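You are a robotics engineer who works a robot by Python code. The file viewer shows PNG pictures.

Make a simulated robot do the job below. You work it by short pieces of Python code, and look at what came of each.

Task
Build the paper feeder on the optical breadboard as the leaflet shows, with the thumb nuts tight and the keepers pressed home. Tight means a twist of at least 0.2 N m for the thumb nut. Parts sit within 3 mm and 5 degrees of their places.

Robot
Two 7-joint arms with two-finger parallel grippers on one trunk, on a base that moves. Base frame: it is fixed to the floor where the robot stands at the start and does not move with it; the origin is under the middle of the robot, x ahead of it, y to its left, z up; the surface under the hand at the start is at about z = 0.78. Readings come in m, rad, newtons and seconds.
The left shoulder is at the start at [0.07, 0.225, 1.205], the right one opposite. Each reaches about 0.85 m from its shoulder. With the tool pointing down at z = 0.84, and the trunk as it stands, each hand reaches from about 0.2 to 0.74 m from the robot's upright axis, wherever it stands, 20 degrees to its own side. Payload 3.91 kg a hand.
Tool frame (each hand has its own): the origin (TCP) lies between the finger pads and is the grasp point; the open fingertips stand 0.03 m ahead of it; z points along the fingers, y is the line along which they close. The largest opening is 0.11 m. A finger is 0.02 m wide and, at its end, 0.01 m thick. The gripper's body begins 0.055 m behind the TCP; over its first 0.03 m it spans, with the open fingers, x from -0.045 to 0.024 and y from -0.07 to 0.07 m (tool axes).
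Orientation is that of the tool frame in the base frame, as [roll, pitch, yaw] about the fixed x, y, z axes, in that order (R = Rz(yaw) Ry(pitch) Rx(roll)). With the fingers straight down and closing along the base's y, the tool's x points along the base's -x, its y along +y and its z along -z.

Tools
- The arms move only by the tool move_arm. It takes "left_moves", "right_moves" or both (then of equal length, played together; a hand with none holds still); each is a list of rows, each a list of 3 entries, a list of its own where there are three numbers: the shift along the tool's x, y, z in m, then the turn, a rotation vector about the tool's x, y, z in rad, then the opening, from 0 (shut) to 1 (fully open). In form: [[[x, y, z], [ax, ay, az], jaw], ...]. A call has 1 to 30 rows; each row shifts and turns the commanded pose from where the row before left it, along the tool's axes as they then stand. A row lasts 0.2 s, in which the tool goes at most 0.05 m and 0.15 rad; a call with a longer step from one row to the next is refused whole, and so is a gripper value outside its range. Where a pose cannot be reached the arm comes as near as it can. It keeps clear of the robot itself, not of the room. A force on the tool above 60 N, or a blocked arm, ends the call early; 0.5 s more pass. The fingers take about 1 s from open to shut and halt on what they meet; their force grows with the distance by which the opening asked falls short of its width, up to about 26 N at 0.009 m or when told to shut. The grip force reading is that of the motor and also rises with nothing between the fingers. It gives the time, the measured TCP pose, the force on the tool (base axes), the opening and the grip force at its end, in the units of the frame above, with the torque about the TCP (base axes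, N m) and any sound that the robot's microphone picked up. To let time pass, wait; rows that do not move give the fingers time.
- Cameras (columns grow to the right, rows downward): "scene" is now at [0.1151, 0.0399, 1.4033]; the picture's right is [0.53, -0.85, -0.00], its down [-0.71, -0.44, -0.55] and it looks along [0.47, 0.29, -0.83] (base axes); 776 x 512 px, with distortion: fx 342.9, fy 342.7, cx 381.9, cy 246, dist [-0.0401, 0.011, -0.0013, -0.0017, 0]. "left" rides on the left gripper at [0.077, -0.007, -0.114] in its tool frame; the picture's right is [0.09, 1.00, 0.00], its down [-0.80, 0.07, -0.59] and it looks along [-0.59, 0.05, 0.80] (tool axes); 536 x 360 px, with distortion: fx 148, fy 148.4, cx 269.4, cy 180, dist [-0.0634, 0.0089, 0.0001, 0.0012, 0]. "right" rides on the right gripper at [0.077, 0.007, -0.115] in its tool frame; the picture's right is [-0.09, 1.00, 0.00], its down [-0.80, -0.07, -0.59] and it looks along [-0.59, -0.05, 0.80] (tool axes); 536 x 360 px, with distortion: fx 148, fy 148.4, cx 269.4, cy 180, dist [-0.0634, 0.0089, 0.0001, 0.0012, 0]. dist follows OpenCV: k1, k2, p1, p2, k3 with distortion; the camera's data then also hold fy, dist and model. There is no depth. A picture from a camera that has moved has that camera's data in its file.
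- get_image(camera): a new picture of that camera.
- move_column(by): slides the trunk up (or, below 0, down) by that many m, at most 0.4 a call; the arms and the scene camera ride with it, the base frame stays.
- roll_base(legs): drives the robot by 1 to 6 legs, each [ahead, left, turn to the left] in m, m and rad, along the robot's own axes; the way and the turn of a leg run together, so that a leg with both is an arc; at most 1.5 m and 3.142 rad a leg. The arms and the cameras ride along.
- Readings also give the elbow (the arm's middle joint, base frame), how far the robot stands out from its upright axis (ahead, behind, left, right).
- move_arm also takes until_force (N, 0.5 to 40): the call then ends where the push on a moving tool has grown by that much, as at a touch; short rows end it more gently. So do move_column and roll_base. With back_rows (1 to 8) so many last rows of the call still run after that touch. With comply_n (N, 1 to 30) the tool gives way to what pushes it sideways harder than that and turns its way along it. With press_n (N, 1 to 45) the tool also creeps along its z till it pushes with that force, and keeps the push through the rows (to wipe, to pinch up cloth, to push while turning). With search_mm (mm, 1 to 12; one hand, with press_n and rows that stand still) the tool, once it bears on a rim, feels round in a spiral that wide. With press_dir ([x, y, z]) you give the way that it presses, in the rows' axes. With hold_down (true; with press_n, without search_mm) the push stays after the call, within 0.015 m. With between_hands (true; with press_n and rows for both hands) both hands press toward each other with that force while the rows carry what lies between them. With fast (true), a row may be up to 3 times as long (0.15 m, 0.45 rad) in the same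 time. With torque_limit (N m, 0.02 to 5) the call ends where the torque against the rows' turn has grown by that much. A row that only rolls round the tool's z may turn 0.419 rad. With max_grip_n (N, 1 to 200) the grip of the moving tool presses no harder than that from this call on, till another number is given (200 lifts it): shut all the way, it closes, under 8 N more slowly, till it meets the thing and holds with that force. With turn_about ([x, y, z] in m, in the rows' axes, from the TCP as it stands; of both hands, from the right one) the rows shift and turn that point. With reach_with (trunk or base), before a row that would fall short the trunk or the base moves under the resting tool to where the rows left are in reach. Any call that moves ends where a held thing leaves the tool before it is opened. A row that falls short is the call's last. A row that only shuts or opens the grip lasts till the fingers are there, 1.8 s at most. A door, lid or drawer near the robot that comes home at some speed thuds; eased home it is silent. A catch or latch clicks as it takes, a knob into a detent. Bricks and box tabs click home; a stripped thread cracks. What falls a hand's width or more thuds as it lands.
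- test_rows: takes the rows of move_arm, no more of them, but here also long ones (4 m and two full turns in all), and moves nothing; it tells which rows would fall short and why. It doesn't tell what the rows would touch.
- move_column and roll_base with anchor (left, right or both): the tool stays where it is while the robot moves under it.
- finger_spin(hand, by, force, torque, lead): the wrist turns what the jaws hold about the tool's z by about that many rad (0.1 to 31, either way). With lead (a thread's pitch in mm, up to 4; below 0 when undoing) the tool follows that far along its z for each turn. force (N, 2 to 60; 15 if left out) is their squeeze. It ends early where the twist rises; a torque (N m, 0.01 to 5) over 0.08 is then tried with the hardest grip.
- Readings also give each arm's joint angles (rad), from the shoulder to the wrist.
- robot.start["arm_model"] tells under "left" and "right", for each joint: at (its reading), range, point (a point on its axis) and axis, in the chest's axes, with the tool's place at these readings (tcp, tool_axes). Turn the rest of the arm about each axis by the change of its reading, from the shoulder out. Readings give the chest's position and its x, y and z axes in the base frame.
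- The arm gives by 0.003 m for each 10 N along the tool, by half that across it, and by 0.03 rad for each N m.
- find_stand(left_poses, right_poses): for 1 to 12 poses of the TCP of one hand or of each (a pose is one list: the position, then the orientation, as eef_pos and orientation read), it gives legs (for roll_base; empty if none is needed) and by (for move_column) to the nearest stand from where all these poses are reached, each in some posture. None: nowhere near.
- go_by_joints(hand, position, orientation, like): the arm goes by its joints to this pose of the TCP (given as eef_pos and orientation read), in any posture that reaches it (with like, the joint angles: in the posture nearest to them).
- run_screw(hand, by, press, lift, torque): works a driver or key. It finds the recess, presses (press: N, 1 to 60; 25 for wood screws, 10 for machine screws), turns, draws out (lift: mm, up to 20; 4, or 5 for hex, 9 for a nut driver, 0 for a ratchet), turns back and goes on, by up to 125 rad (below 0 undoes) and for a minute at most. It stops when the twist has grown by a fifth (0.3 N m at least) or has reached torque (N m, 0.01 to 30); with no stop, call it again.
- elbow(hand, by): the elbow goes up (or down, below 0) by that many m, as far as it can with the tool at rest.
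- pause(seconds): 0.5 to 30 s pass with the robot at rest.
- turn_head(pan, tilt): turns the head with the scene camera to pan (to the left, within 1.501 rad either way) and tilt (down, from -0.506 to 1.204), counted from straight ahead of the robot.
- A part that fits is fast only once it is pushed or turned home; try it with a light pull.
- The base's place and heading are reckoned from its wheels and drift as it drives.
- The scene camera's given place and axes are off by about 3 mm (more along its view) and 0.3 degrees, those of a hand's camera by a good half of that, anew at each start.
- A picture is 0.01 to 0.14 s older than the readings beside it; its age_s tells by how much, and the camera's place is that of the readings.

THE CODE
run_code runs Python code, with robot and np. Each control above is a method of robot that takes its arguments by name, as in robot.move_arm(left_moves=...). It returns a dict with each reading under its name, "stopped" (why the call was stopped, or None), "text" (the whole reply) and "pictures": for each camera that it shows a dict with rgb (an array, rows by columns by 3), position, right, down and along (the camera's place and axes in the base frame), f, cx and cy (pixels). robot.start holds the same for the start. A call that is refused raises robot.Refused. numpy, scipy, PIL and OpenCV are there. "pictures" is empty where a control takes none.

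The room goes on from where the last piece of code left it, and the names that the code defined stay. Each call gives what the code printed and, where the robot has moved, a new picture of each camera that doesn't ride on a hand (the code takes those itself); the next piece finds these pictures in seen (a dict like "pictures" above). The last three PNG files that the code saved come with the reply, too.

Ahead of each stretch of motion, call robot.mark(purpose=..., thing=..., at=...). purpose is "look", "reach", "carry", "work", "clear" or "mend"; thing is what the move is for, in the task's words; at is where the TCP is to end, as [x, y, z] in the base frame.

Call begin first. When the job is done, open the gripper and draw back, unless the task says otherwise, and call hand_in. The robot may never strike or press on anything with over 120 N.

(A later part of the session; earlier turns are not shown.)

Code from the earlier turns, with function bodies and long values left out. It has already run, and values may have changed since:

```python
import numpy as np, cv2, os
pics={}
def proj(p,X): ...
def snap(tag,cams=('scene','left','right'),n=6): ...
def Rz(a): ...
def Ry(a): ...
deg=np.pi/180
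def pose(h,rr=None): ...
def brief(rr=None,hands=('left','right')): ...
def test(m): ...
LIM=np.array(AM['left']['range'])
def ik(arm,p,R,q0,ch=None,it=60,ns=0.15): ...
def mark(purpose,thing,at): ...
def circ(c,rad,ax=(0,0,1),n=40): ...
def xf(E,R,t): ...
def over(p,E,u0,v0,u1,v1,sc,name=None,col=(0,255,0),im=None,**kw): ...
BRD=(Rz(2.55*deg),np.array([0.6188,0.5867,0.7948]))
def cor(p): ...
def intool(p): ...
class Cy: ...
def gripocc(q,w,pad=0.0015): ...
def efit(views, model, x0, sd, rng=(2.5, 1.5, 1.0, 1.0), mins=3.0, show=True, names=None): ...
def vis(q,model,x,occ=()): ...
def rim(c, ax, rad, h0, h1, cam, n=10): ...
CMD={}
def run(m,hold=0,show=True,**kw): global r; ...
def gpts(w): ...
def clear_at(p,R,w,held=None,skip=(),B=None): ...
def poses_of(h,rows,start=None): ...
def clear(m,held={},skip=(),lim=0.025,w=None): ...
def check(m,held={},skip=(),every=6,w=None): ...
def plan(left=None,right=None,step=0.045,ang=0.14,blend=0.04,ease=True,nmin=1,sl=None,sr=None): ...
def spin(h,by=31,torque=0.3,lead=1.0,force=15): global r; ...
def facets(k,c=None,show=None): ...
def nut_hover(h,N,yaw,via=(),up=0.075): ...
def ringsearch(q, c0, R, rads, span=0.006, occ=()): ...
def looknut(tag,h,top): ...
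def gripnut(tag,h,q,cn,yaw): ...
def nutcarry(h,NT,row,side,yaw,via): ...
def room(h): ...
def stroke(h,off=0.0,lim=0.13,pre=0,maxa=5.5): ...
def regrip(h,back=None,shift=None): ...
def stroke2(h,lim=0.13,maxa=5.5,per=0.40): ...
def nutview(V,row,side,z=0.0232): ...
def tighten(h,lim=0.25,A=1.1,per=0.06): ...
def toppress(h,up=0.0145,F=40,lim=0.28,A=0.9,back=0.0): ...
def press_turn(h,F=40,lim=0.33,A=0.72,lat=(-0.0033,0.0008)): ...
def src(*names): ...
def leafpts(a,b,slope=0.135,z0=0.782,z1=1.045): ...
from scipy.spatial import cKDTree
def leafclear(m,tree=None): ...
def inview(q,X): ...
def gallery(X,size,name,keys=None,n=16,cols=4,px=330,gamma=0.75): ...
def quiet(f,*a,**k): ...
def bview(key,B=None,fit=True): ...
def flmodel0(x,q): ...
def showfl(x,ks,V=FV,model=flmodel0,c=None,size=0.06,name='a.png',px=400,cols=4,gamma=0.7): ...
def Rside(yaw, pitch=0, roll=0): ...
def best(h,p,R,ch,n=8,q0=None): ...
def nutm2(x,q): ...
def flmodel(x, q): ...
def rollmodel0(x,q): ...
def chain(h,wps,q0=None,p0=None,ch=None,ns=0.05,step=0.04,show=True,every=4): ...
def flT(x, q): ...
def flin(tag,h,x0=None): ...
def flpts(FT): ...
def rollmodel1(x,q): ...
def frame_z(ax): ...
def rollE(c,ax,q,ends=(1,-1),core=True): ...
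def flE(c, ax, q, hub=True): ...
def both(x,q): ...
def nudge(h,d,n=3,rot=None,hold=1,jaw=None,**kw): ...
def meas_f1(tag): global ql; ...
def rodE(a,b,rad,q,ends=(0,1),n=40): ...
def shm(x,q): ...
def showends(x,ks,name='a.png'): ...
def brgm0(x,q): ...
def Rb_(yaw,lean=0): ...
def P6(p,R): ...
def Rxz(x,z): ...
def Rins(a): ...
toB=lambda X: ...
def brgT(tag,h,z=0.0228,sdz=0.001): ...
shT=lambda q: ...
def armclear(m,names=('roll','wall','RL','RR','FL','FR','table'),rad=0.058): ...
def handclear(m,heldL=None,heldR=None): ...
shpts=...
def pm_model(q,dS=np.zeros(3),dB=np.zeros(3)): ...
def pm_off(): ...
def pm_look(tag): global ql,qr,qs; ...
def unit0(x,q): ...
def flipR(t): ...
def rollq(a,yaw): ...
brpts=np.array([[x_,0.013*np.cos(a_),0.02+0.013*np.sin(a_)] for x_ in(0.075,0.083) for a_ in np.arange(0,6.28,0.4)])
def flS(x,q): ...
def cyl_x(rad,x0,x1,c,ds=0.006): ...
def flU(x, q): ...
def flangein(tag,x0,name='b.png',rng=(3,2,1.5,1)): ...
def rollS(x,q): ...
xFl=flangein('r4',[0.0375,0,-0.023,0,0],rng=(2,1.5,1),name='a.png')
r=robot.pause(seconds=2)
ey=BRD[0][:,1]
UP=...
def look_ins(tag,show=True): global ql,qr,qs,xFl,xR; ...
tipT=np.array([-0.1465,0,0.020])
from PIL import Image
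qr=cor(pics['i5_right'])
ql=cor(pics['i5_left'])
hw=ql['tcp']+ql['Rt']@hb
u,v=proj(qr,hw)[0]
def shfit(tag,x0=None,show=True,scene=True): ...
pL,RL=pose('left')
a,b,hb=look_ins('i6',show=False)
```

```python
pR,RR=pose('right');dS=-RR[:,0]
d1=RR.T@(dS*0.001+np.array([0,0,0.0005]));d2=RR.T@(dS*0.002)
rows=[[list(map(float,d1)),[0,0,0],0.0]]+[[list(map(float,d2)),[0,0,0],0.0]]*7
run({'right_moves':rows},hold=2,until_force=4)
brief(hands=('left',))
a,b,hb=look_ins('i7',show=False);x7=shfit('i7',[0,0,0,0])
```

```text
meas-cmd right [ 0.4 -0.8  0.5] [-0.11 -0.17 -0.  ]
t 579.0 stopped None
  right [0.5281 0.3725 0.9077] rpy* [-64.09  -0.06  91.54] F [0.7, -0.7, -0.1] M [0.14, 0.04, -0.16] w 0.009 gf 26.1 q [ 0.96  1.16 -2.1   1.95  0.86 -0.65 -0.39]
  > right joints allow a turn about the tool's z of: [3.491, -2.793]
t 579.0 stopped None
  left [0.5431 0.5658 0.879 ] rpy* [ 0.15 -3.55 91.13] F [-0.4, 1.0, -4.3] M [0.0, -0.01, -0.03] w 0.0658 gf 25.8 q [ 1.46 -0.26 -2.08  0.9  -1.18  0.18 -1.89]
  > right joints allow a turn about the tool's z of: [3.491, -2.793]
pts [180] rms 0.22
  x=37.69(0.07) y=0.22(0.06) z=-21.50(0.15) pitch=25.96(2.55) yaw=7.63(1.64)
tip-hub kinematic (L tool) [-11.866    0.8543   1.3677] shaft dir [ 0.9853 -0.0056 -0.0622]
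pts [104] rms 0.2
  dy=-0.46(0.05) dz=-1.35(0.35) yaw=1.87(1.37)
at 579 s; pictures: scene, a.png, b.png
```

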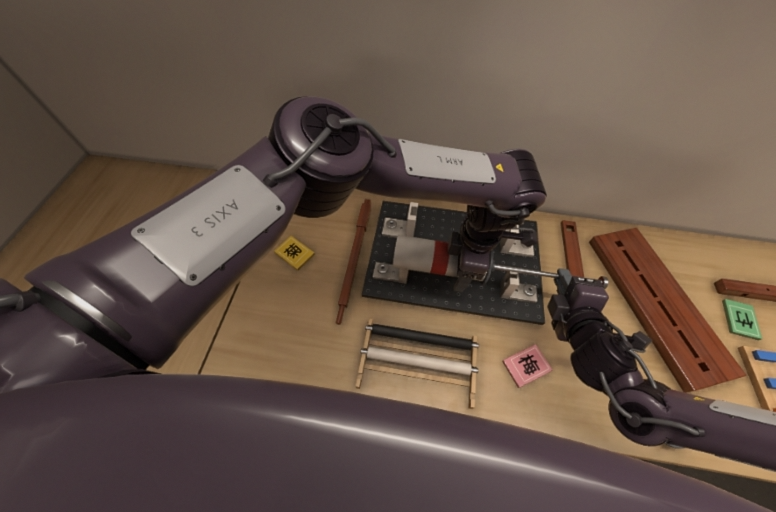

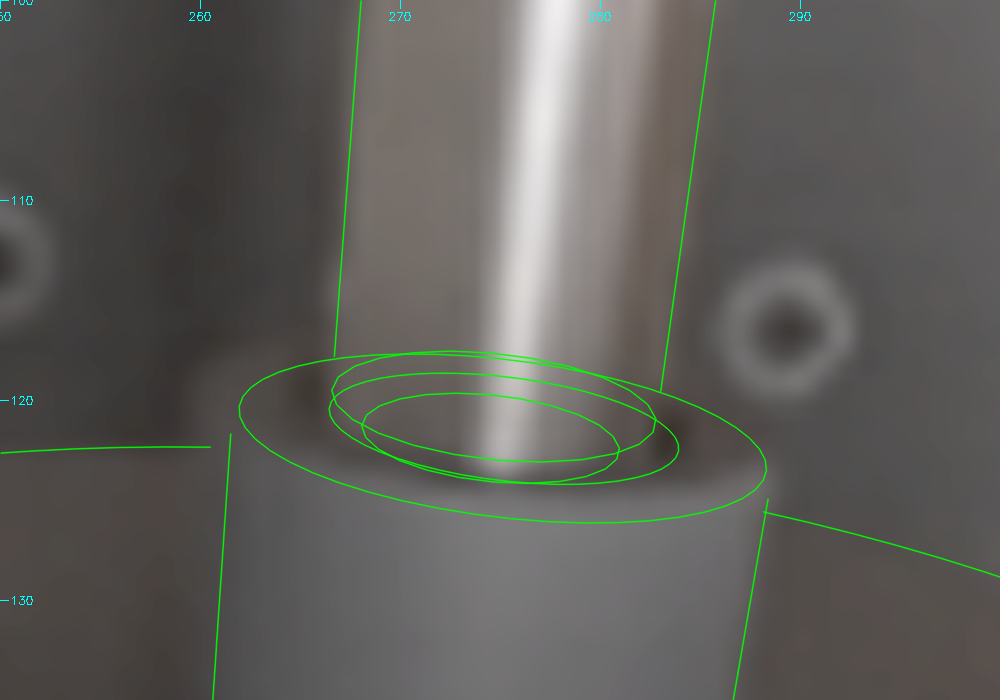

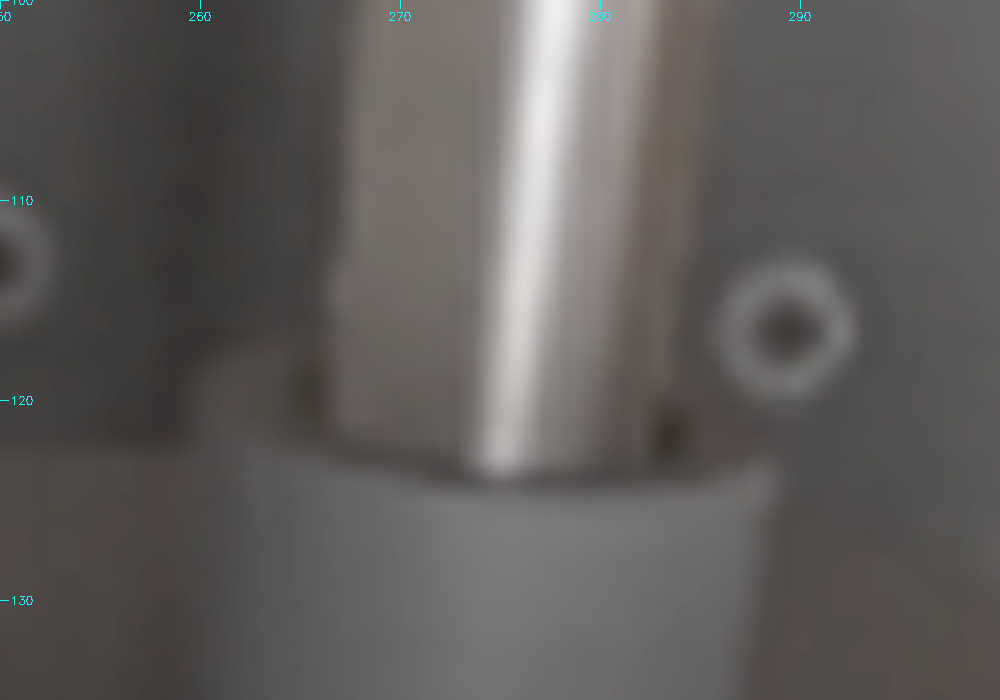

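```python
pR,RR=pose('right');dS=-RR[:,0]
d1=RR.T@(dS*0.002+np.array([0.0005,0,0.0007]));d2=RR.T@(dS*0.004)
rows=[[list(map(float,d1)),[0,0,0],0.0]]*2+[[list(map(float,d2)),[0,0,0],0.0]]*7
run({'right_moves':rows},hold=2,until_force=4)
brief(hands=('left',))
a,b,hb=look_ins('i8',show=True)
```

```text
meas-cmd right [ 0.3 -1.  -0. ] [-0.17 -0.01  0.4 ]
t 581.4 stopped None
  right [0.5281 0.4043 0.9087] rpy* [-63.92   0.    91.94] F [0.1, -0.7, -1.5] M [0.11, 0.03, 0.04] w 0.009 gf 26.4 q [ 0.94  1.09 -2.08  1.96  0.91 -0.72 -0.45]
  > right joints allow a turn about the tool's z of: [3.665, -2.618]
t 581.4 stopped None
  left [0.5434 0.5656 0.8792] rpy* [ 0.15 -3.55 91.25] F [0.4, 0.0, -3.7] M [-0.1, 0.03, -0.01] w 0.0658 gf 25.8 q [ 1.46 -0.26 -2.08  0.9  -1.18  0.18 -1.89]
  > right joints allow a turn about the tool's z of: [3.665, -2.618]
pts [228] rms 0.23
  x=36.74(0.05) y=0.16(0.05) z=-21.41(0.12) pitch=43.12(2.06) yaw=0.20(1.54)
tip-hub kinematic (L tool) [-42.0948   1.1421   2.3224] shaft dir [ 0.9853 -0.0098 -0.0615]
at 581 s; pictures: scene, a.png, b.png
```

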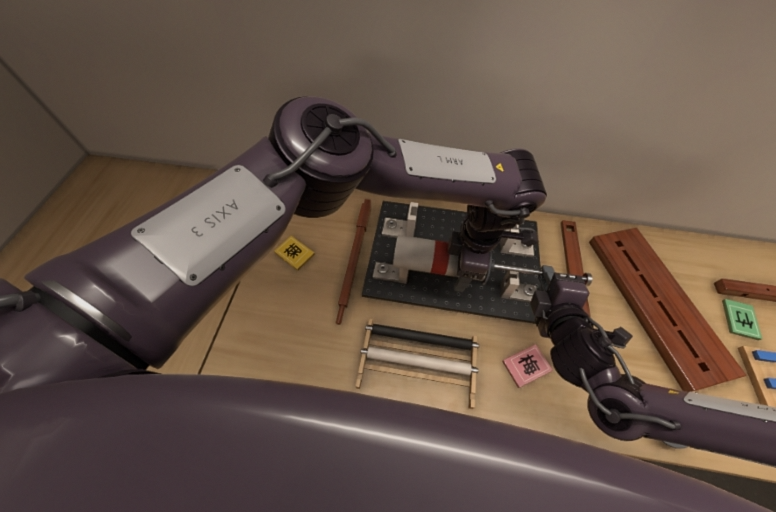

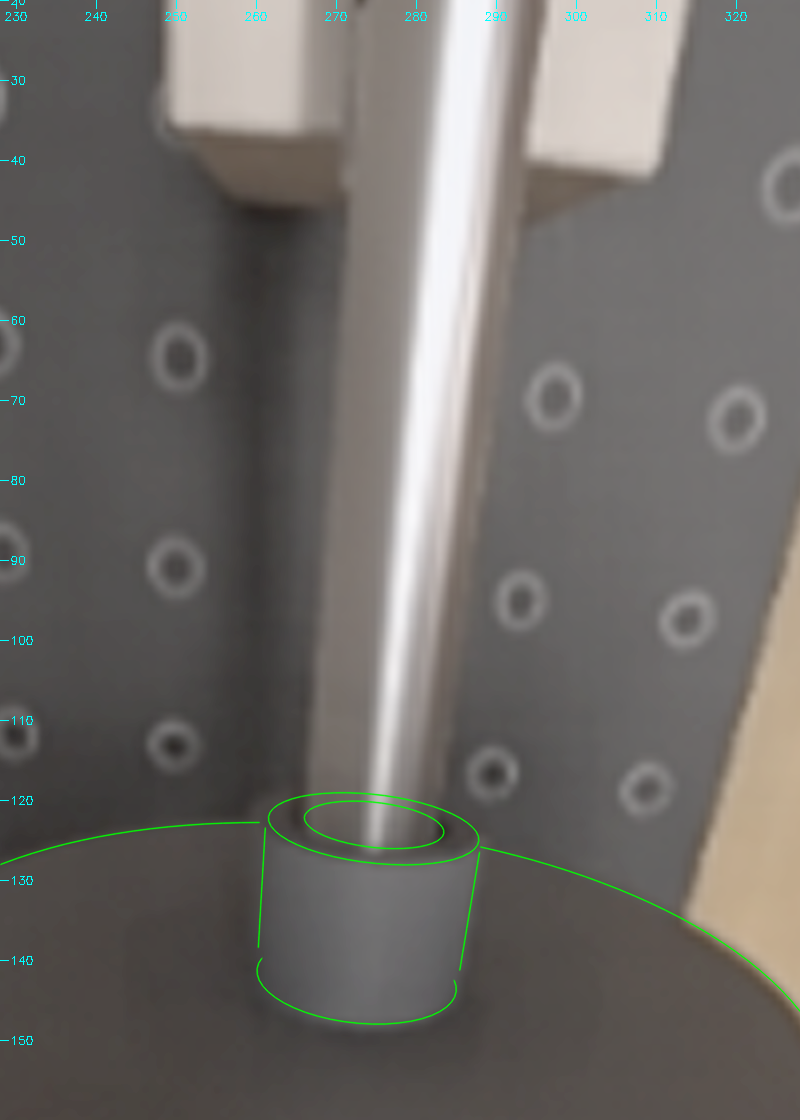

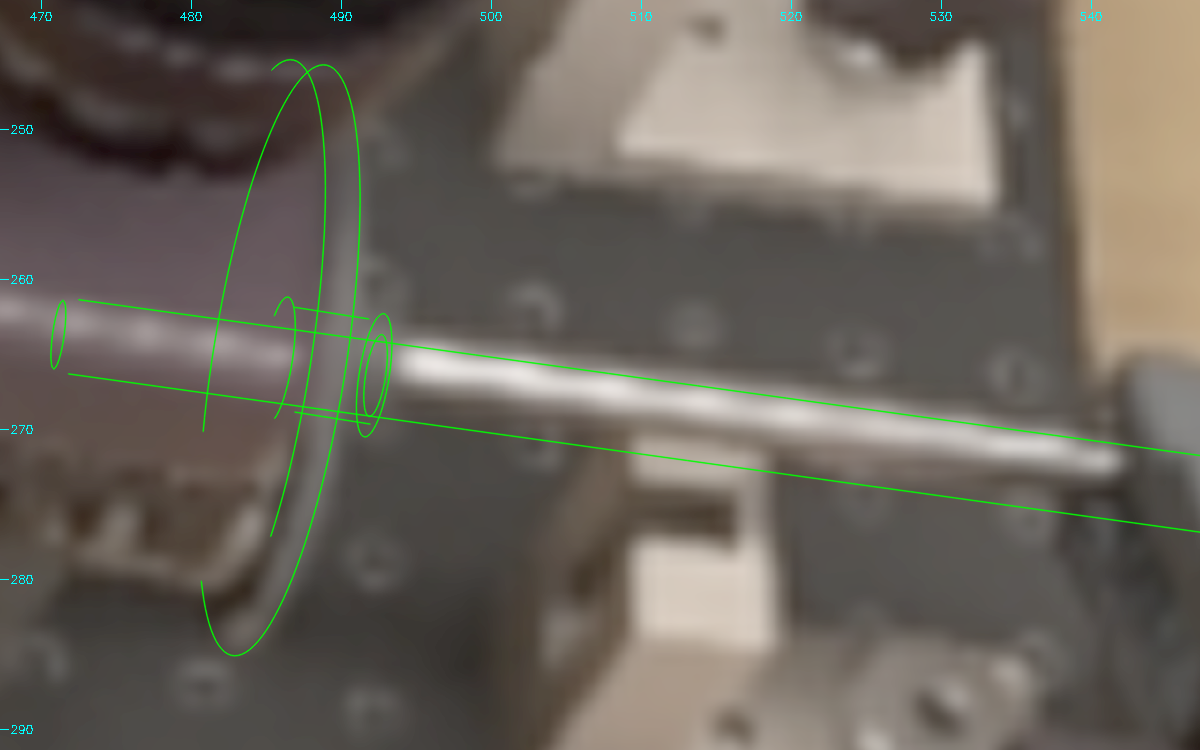

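```python
pR,RR=pose('right');dS=-RR[:,0];dS=(dS+ey)/2;dS[2]=0;dS/=np.linalg.norm(dS)
d1=RR.T@(dS*0.005+np.array([0.0,0,0.0005]));d2=RR.T@(dS*0.005)
rows=[[list(map(float,d1)),[0,0,0],0.0]]*2+[[list(map(float,d2)),[0,0,0],0.0]]*12
run({'right_moves':rows},hold=2,until_force=4)
brief(hands=('left',))
a,b,hb=look_ins('i9',show=False)
Image.fromarray(pics['i9_scene']['rgb'][170:370,360:660]).resize((1500,1000),Image.LANCZOS).save('a.png')
Image.fromarray(pics['i9_left']['rgb']).resize((1340,900),Image.LANCZOS).save('b.png')
Image.fromarray(pics['i9_right']['rgb']).resize((1340,900),Image.LANCZOS).save('c.png')
```

```text
meas-cmd right [-2.2  0.6 -0.7] [-0.34 -0.01  0.29]
t 584.8 stopped None
  right [0.524  0.4759 0.9093] rpy* [-63.92   0.17  91.82] F [0.7, -0.4, -3.3] M [-0.03, 0.04, -0.04] w 0.009 gf 26.2 q [ 0.9   0.87 -2.07  1.95  1.07 -0.88 -0.61]
  > right joints allow a turn about the tool's z of: [4.712, -2.618]
t 584.8 stopped None
  left [0.5433 0.5656 0.8796] rpy* [ 0.03 -3.5  91.36] F [-0.6, 0.1, -2.7] M [-0.12, -0.01, -0.01] w 0.0658 gf 26.2 q [ 1.46 -0.26 -2.07  0.9  -1.18  0.18 -1.89]
  > right joints allow a turn about the tool's z of: [4.712, -2.618]
pts [214] rms 0.26
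  x=37.13(0.05) y=-0.02(0.05) z=-22.87(0.11) pitch=24.51(2.62) yaw=-0.69(1.95)
tip-hub kinematic (L tool) [-112.3525    3.4164    4.3713] shaft dir [ 0.9851 -0.0132 -0.0635]
at 585 s; pictures: scene, a.png, b.png, c.png
```

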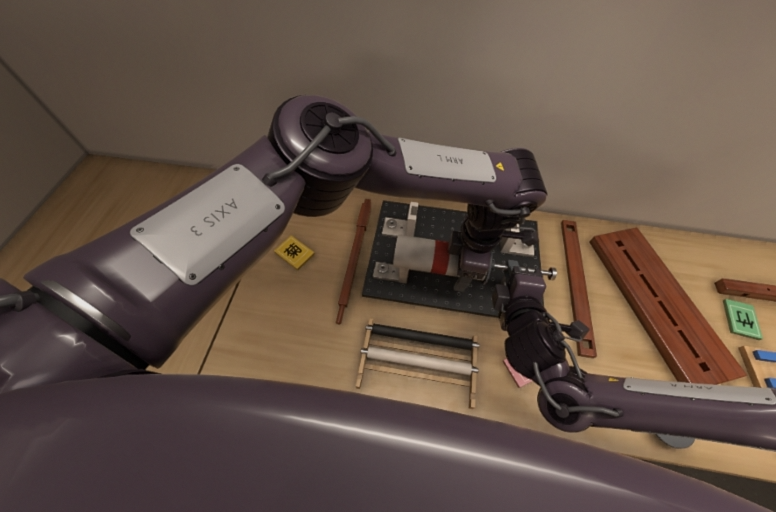

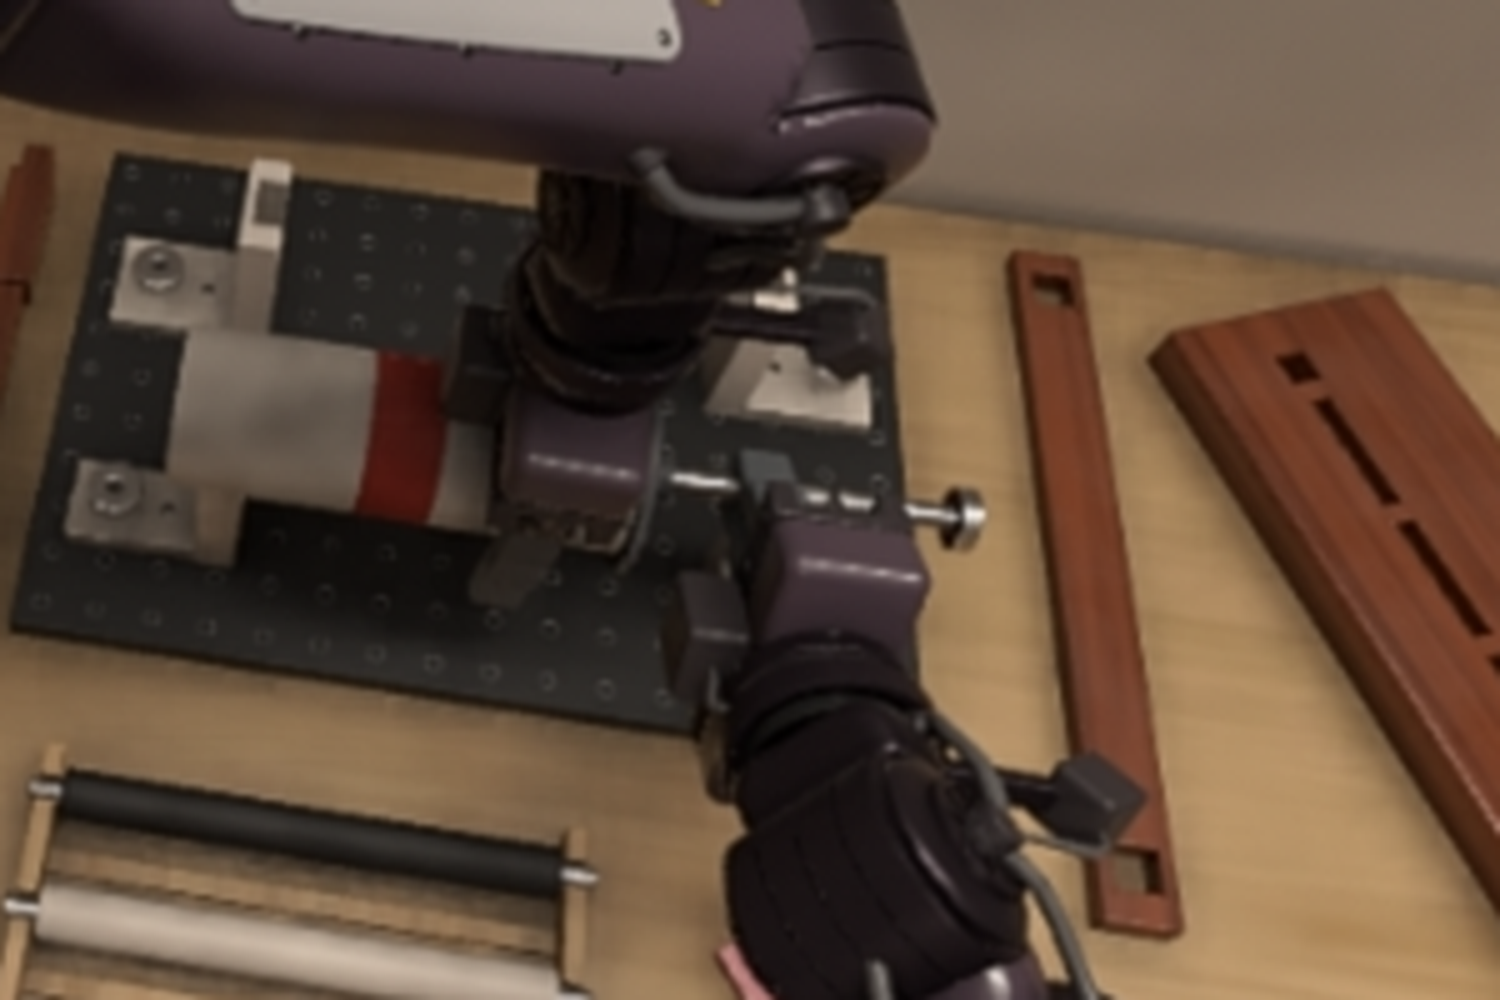

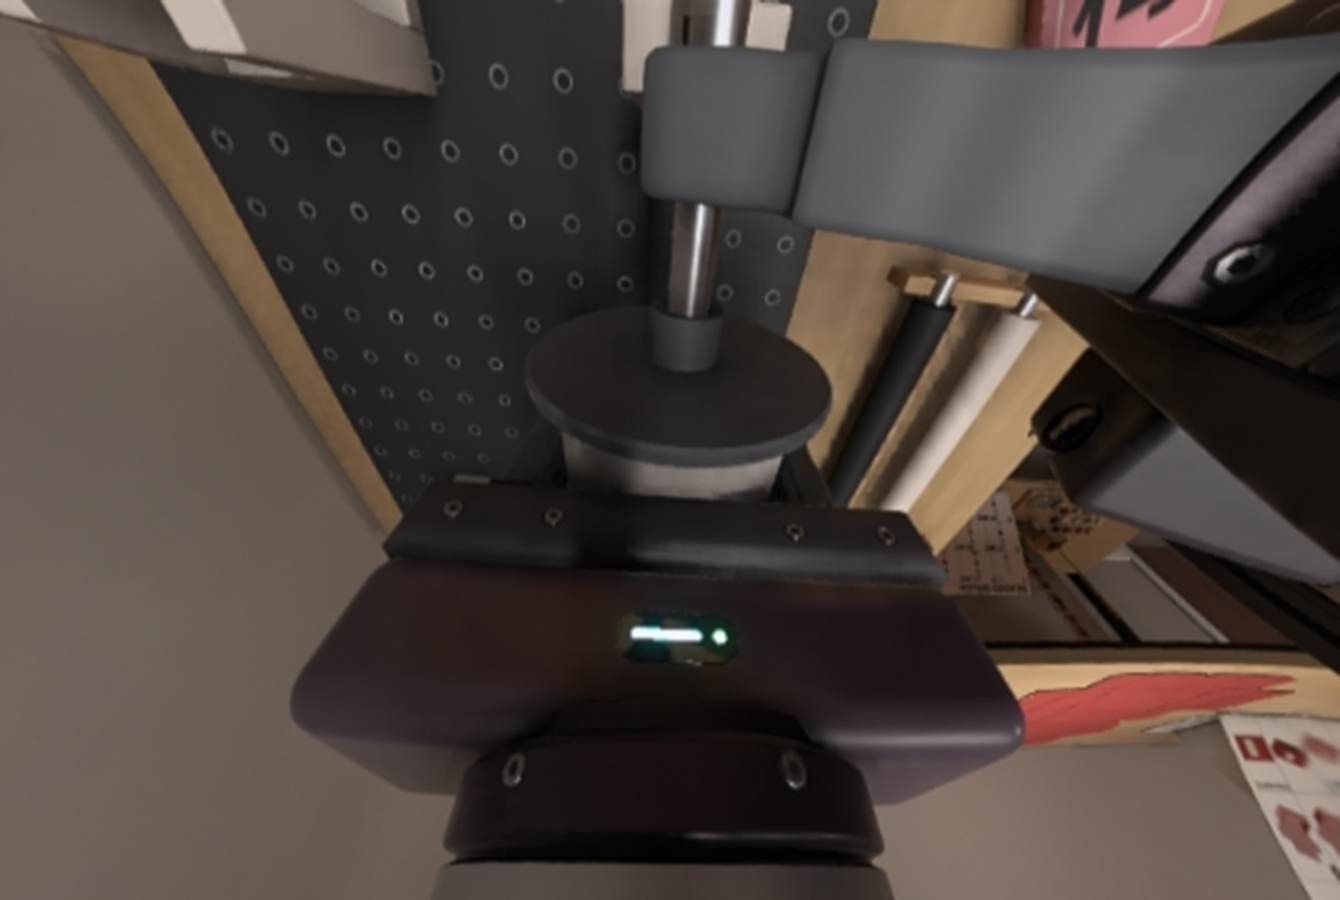

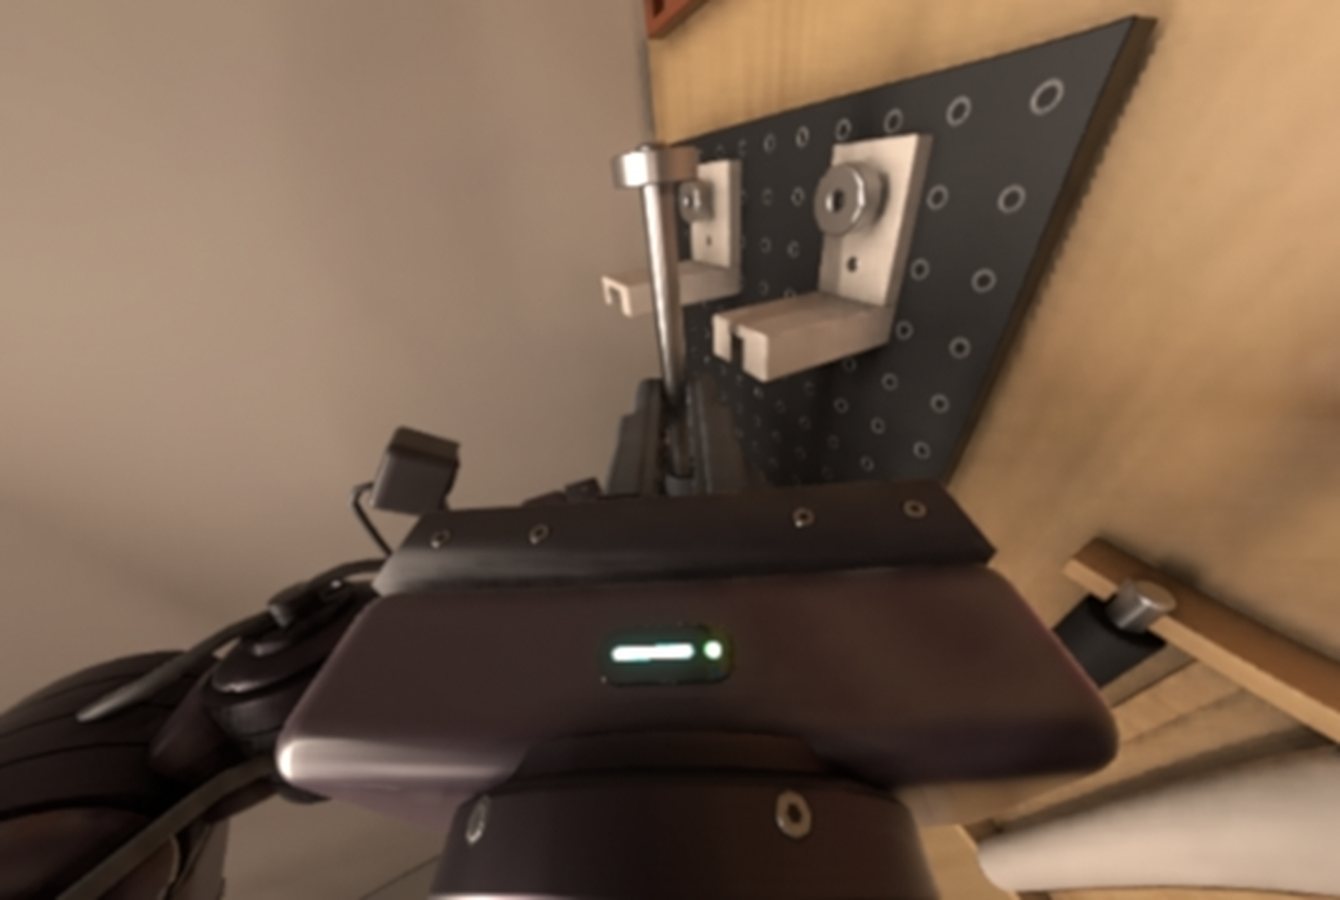

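```python
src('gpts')
pL,RL=pose('left');pR,RR=pose('right')
hbW=pL+RL@hb;print('hub world',hbW,'board',toB(hbW) if False else (hbW-BRD[1])@BRD[0],'R axis pt',(pR+RR@[0,0,0.02]-BRD[1])@BRD[0])
def hc(p,R,w,pL=pL,RL=RL,wL=0.066,held=UP):
    A=gpts(wL)|({'held':held} if held is not None else {});B=gpts(w);o={}
    for a_,X in A.items():
        tr=cKDTree(X@RL.T+pL)
        for b_,Y in B.items():
            d=tr.query(Y@R.T+p)[0].min()
            if d<0.035:o[a_+'-'+b_]=round(d*1000)
    o|={'%s-%s'%k:round(v*1000) for k,v in clear_at(p,R,w).items() if v<0.02}
    return o
for th in (0,10,20,30,45):
    R=RR@Ry(-th*deg)
    if (R[:,2]@ey)<-1e-3 and th>0: R=RR@Ry(th*deg)
    pp=hbW-ey*0.010-R@[-0.010,0,0.020 if th==0 else 0.028]
    pg=hbW-ey*0.005-R@[-0.003,0,0.021]
    print(th,'z.ey',round(R[:,2]@ey,2),'push',hc(pp,R,0.0),'\n   grip',hc(pg,R,0.04))
    q,e,mg,el=ik('right',pg,R,r['right_joint angles']);print('   ',np.round(q,2),round(e,4),round(mg,2),np.round(el,2))
print(LIM.T)
```

```text
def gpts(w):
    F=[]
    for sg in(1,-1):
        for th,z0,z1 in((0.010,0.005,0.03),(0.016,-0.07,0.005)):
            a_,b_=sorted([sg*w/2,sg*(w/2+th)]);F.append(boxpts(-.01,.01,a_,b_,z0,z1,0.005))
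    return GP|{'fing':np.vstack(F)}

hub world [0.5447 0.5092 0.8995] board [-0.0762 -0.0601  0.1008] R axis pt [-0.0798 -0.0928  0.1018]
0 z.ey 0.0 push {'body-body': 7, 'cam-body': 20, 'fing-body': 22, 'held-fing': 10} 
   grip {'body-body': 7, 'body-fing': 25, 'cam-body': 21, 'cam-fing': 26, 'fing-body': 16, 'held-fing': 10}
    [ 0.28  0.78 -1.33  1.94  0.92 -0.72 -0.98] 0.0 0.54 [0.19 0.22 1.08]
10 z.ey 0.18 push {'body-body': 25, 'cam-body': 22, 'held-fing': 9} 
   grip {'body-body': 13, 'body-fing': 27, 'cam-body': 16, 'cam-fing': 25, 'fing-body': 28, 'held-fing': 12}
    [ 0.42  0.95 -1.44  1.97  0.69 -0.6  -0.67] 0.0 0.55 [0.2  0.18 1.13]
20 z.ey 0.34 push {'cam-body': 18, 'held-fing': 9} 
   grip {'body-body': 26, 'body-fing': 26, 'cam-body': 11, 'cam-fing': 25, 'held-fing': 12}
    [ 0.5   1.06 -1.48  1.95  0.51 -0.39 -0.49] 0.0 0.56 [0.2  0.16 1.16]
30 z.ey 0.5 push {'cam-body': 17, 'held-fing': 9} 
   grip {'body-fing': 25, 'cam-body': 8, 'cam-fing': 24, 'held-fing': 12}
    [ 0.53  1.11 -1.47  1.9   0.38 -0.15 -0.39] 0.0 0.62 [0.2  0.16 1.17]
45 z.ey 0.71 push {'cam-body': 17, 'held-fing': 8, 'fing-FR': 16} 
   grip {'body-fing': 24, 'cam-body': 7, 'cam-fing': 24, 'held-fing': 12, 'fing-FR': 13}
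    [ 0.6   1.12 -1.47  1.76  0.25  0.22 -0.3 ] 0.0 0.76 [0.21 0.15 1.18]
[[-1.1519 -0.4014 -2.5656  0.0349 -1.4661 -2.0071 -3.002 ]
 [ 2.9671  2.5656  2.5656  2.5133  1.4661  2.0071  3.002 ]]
at 585 s; pictures: none, as the robot has not moved
```

```python
pR,RR=pose('right');CMD['right']=(pR,RR);CMD['left']=pose('left')
Rp=BRD[0]@Rins(22);Rp=Rp@Ry(-10*deg) if (Rp@Ry(-10*deg))[:,2]@ey>0 else Rp@Ry(10*deg)
tailW=hbW-ey*0.119+np.array([0,0,-0.004])
pp0=tailW-ey*0.011-Rp@[-0.010,0,0.023]
w1=pR-RR[:,2]*0.032;w2=pp0-RR[:,2]*0.036
m=plan(right=[(w1,RR,0.18),(w1-ey*0.02,RR,0.17),(w2,Rp,0.0),(pp0,Rp,0.0)],step=0.025,blend=0.012)
m={'right_moves':[[[0,0,0],[0,0,0],0.18]]+m['right_moves']}
check(m,every=3);handclear(m,heldL=UP)
# distance of the fingers to shaft and bearing where they now are
S=np.vstack([shpts,brpts])@RR.T+pR;tr=cKDTree(np.vstack([S,S+np.outer(np.clip((hbW-S)@ey+0.02,0,1),[0,0,-0.05])]))
print([round(tr.query(gpts(w)['fing']@R.T+p)[0].min()*1000) for p,R,w in poses_of('right',m['right_moves'])])
```

```text
10 rows: every row is in reach
 clearance right {'fing-FR': (8, 0)}
   2 [0.494 0.466 0.924] [ 0.89  0.91 -2.12  2.05  1.21 -0.87 -0.74] e 0.000 elbow [0.27 0.19 1.17]
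   5 [0.495 0.4   0.922] [ 0.96  1.18 -2.19  2.05  0.98 -0.56 -0.5 ] e 0.000 elbow [0.22 0.15 1.22]
   8 [0.52  0.361 0.908] [ 1.01  1.23 -2.19  1.9   0.86 -0.36 -0.33] e 0.000 elbow [0.21 0.14 1.23]
   9 [0.527 0.362 0.904] [ 1.01  1.21 -2.18  1.87  0.85 -0.36 -0.3 ] e 0.000 elbow [0.22 0.14 1.23]
 hands {'Lbody-Rbody': (19, 0), 'Lcam-Rbody': (24, 0), 'Lcam-Rfing': (35, 2), 'Lfing-Rbody': (35, 0), 'Lheld-Rfing': (22, 0)}
[2, 2, 1, 1, 10, 19, 18, 19, 18, 18, 11, 9, 9, 10, 8, 13, 11, 11, 11, 12]
at 585 s; pictures: scene
```

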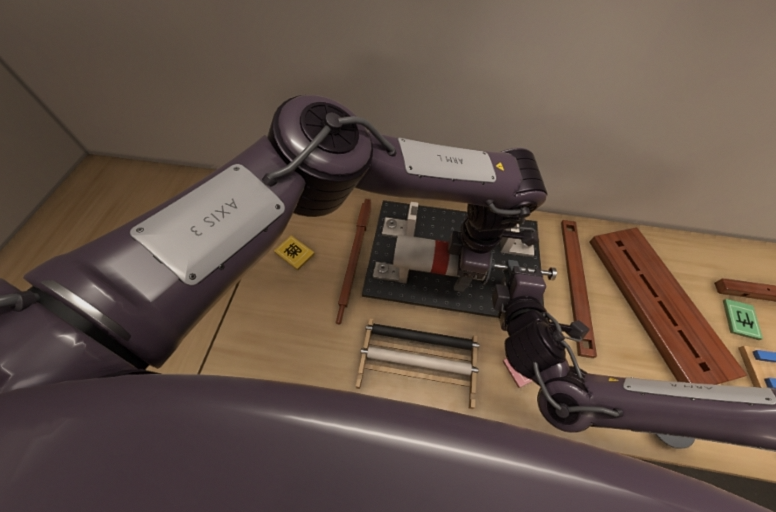

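```python
mark('clear','shaft',pR-RR[:,2]*0.04)
run({'right_moves':[[[0,0,0],[0,0,0],0.19]]},hold=1)
brief(hands=('left',))
snap('j0')
xF0=flangein('j0',xFl,rng=(3,2,1.5,1),name=None)
Image.fromarray(np.hstack([pics['i9_right']['rgb'][30:220,200:340],pics['j0_right']['rgb'][30:220,200:340]])).resize((1400,950),Image.LANCZOS).save('a.png')
Image.fromarray(pics['j0_left']['rgb'][0:220,150:400]).resize((1000,880),Image.LANCZOS).save('b.png')
```

```text
meas-cmd right [0.3 0.4 0.1] [ 0.51  0.3  -0.06]
t 585.8 stopped None
  right [0.5243 0.4763 0.9094] rpy* [-63.63  -0.34  91.76] F [-1.6, -0.8, 0.0] M [0.01, 0.06, 0.01] w 0.0214 gf 0.1 q [ 0.91  0.88 -2.07  1.95  1.05 -0.88 -0.59]
  > right joints allow a turn about the tool's z of: [4.712, -2.618]
t 585.8 stopped None
  left [0.5433 0.5657 0.8792] rpy* [ 0.03 -3.67 91.19] F [0.2, -0.2, -3.0] M [-0.06, 0.01, 0.02] w 0.0658 gf 25.9 q [ 1.46 -0.26 -2.07  0.9  -1.18  0.18 -1.89]
  > right joints allow a turn about the tool's z of: [4.712, -2.618]
pts [128] rms 0.28
  x=38.49(0.07) y=-0.27(0.06) z=-22.27(0.16) pitch=62.37(2.59) yaw=-16.03(3.12)
at 586 s; pictures: scene, a.png, b.png
```

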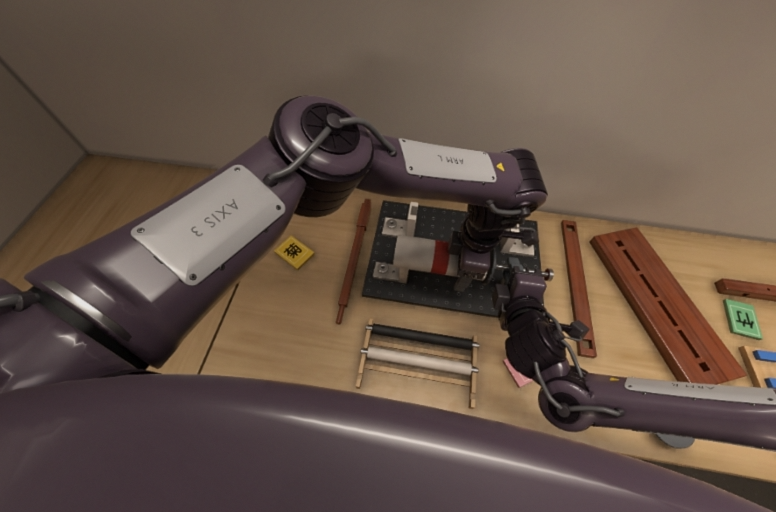

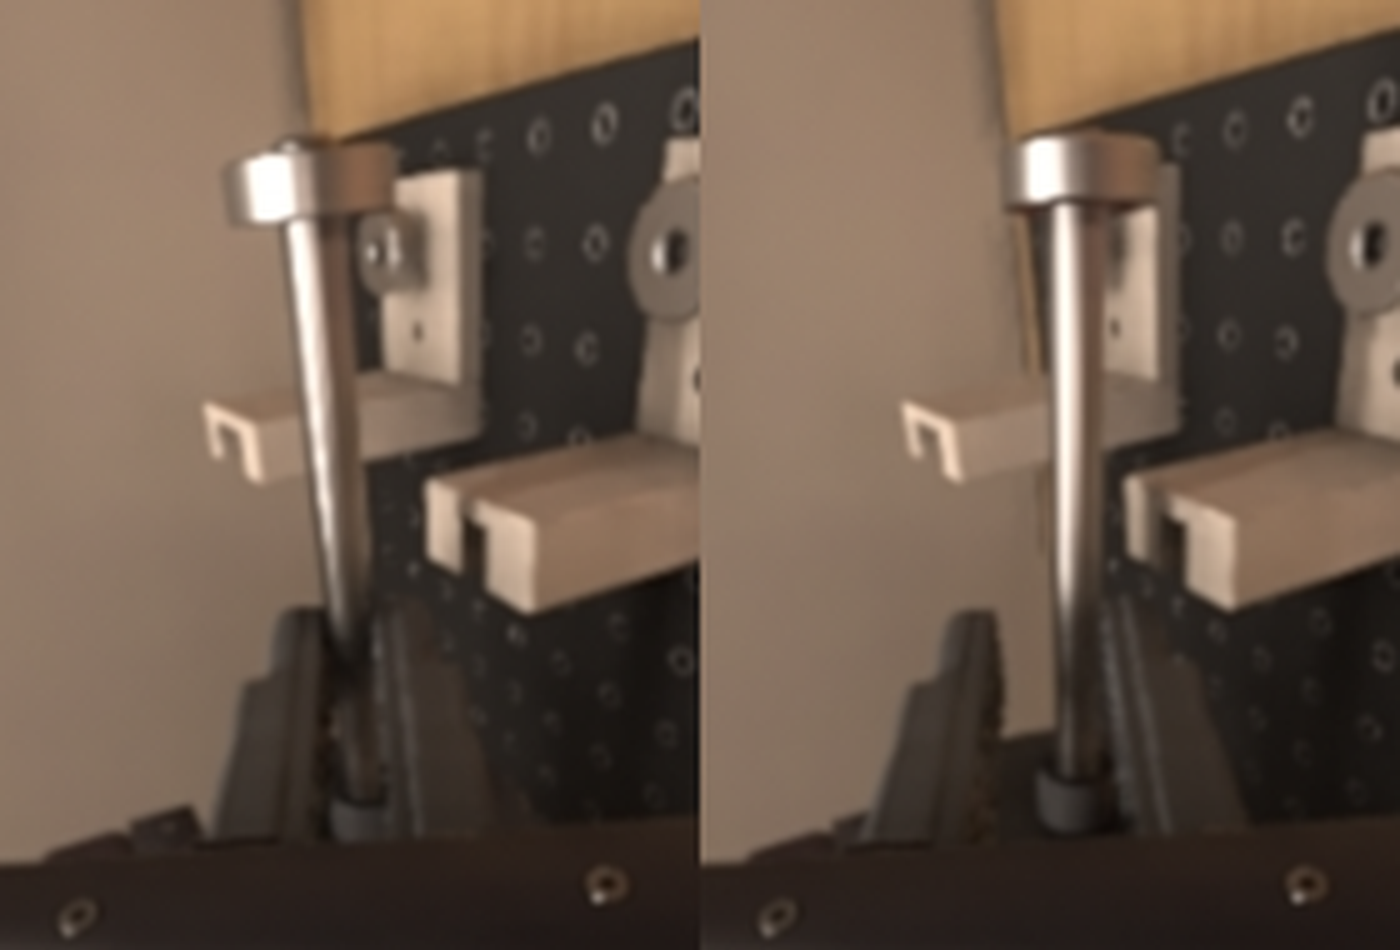

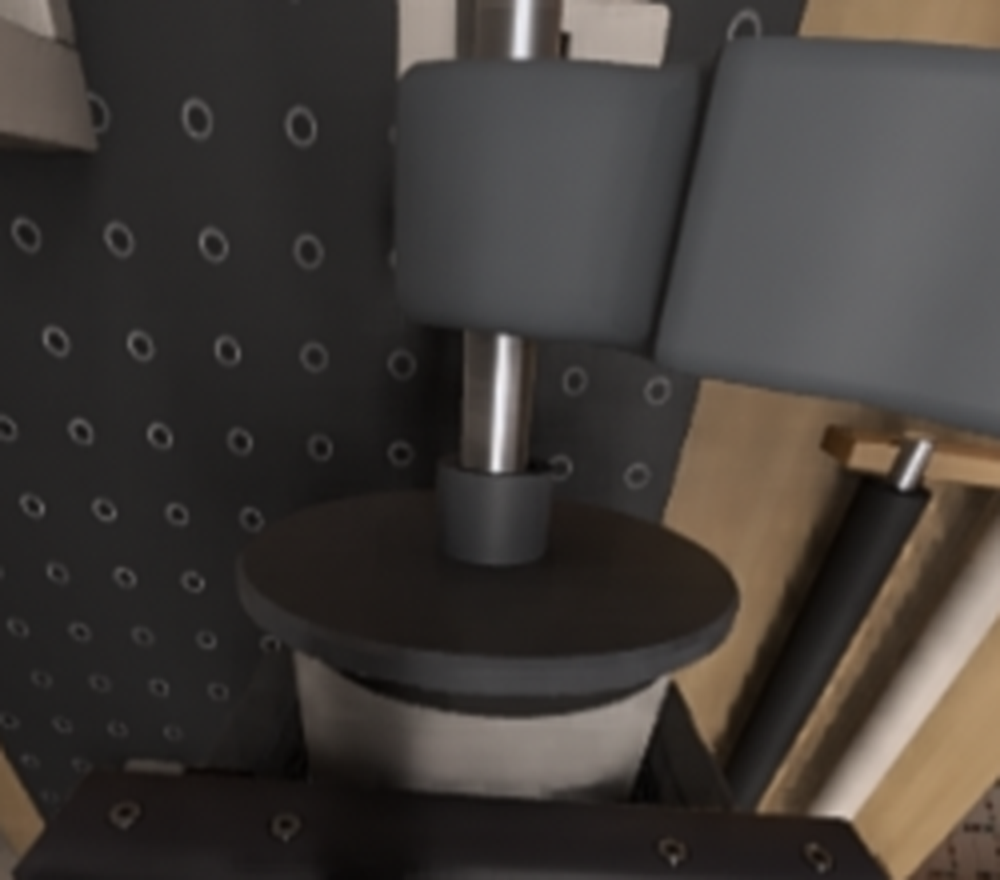

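```python
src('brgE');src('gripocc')
def tailM(x,q):  # x: bearing inner-face centre (x,y,z) in R tool, yaw, pitch, protrusion
    ax=Rz(x[3])@Ry(x[4])@np.array([1.,0,0]);c=x[:3]
    E,O=rodE(c-ax*0.075,c-ax*0.001,0.005,q,ends=(),n=60)
    E2=rim(c,ax,0.013,0.001,0.007,q['position'],n=8)+circ(c+ax*0.0002,0.0128,ax,n=49)+circ(c+ax*0.0078,0.0128,ax,n=49)
    return E+E2,O+[Cy(0.0126,0.0003,0.0077,frame_z(ax),c)]
for tg,x0,nm in (('i9',[0.075,0,0.02,0,0],'a.png'),('j0',[0.076,0.011,0.027,0.08,-0.04],'b.png')):
    qq=intool(pics[tg+'_right']);oc=gripocc(qq,pics[tg+'_right']['read']['right_grip_width'])
    x=efit([(qq,oc)],tailM,x0,[.004,.004,.004,.05,.05],names='x y z yaw pitch'.split(),rng=(4,3,2,1.5,1))
    ax=Rz(x[3])@Ry(x[4])@np.array([1.,0,0]);print('world dir',pose('right')[1]@ax,'at x=0',x[:3]-ax*x[0]/ax[0])
    over(qq,vis(qq,tailM,x,oc)+circ(x[:3]+ax*0.010,0.004,ax),235,45,305,105,14,gamma=0.8,name=nm)
xT=x
```

```text
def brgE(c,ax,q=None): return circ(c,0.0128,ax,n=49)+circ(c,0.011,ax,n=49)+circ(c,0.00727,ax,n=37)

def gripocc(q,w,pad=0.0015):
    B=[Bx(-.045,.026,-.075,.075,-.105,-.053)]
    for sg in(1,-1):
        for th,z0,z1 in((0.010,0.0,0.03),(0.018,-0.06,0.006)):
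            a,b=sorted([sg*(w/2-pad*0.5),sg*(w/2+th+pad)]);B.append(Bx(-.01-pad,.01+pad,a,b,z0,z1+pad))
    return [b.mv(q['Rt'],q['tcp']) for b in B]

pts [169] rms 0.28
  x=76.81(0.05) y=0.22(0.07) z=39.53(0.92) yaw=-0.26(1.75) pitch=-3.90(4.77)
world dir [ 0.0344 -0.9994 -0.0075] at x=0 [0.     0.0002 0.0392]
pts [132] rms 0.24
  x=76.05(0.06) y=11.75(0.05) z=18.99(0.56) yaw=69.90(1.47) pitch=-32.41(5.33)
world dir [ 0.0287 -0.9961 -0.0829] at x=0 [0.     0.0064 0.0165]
at 586 s; pictures: a.png, b.png
```

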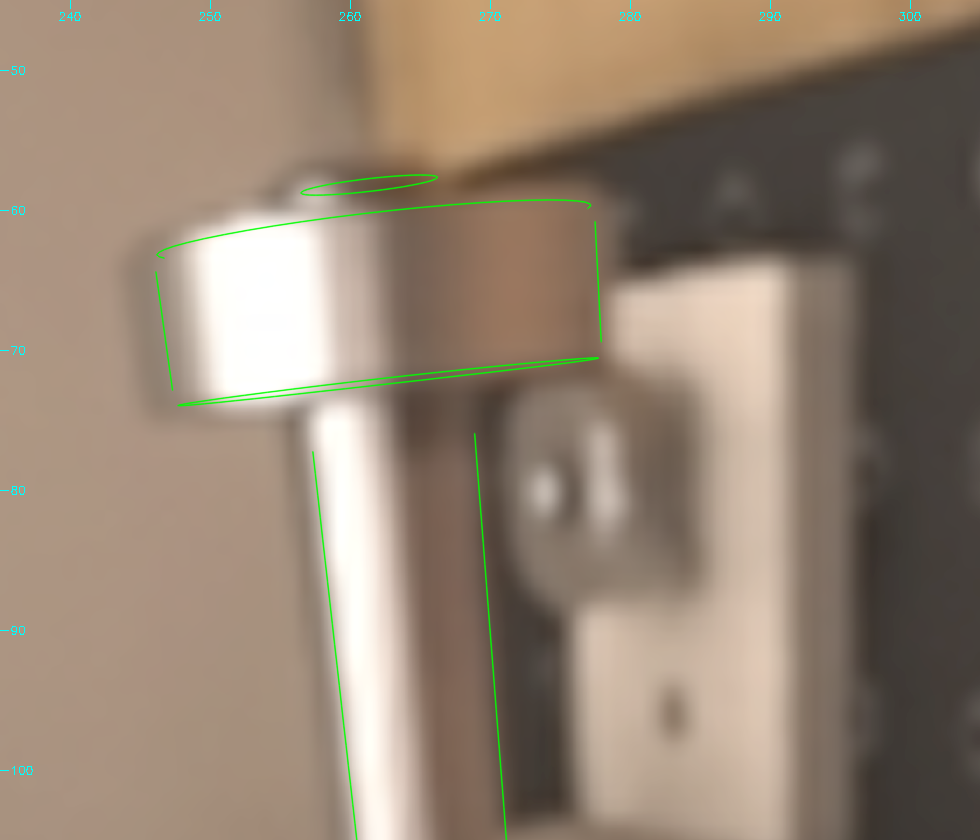

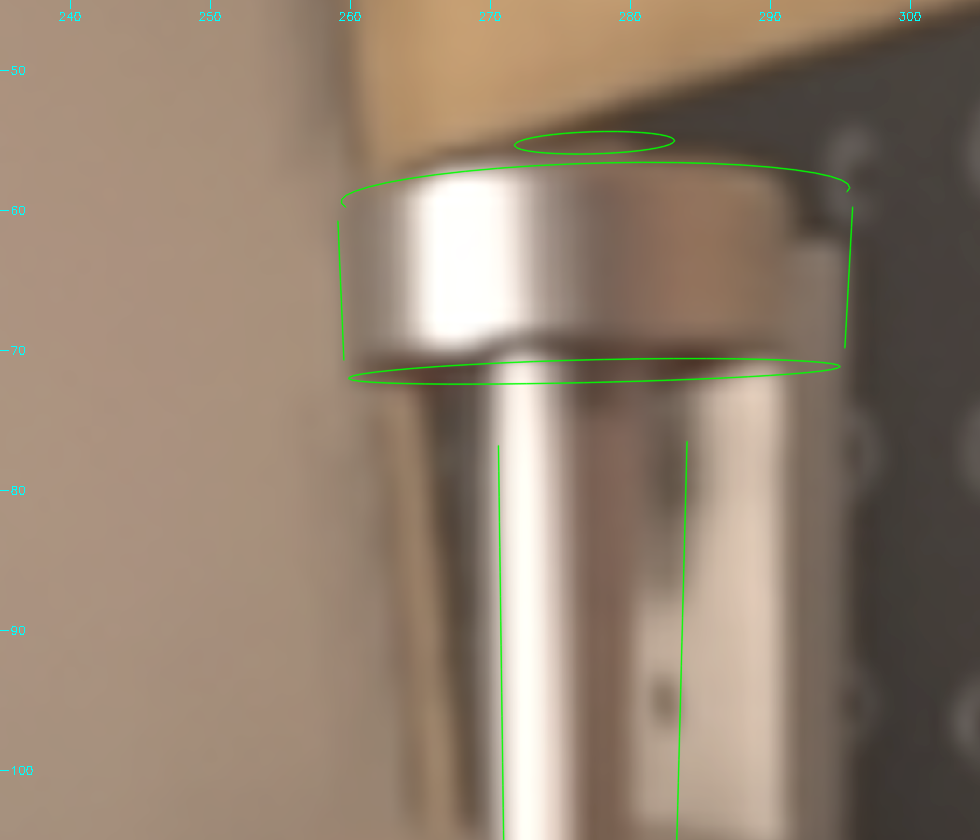

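```python
pR,RR=CMD['right']
tailW=hbW-ey*0.119+np.array([0,0,-0.0125])
pp0=tailW-ey*0.011-Rp@[-0.010,0,0.023]
w1=pR+RR@[0,0.003,-0.040];w2=pp0-RR[:,2]*0.042-ey*0.003
CMD['right']=(pR+RR@[0,0.003,-0.003],RR)
m=plan(right=[(w1,RR,0.19),(w1-ey*0.02,RR,0.18),(w2,Rp,0.0),(pp0,Rp,0.0)],step=0.02,blend=0.012)
CMD['right']=(pR,RR)
m={'right_moves':[[[0,0.0015,-0.001],[0,0,0],0.19],[[0,0.0015,-0.002],[0,0,0],0.19]]+m['right_moves']}
test(m);clear(m)
S=np.vstack([shpts,brpts])@RR.T+pR;S=S+np.outer(np.clip((hbW-S)@ey+0.04,0,1),[0,0,-0.08]);tr=cKDTree(S)
print([round(tr.query(gpts(w)['fing']@R.T+p)[0].min()*1000) for p,R,w in poses_of('right',m['right_moves'])])
mark('reach','tail end of the shaft',pp0)
run(m,hold=1)
snap('j1')
Image.fromarray(pics['j1_scene']['rgb'][200:340,420:620]).resize((1400,980),Image.LANCZOS).save('a.png')
Image.fromarray(pics['j1_left']['rgb'][0:220,150:400]).resize((1000,880),Image.LANCZOS).save('b.png')
Image.fromarray(pics['j1_right']['rgb'][80:260,160:400]).resize((1200,900),Image.LANCZOS).save('c.png')
```

```text
13 rows: every row is in reach
 clearance right {'fing-FR': (6, 1)}
[2, 1, 2, 3, 3, 5, 13, 21, 25, 29, 29, 29, 28, 24, 19, 18, 18, 19, 18, 21, 16, 15, 12, 12, 12, 12]
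  meas-cmd right [ 1.3 -0.2 -0.4] [ 0.2  -0.16 -0.17]
t 588.8 stopped None
  right [0.5306 0.3647 0.8944] rpy* [-68.5  -3.9 100.7] F [-0.3, 0.3, 0.2] M [0.0, 0.01, 0.0] w 0.0 gf 17.9 q [ 0.93  1.19 -2.11  1.84  0.85 -0.35 -0.31]
  > right joints allow a turn about the tool's z of: [3.316, -2.793]
at 589 s; pictures: scene, a.png, b.png, c.png
```

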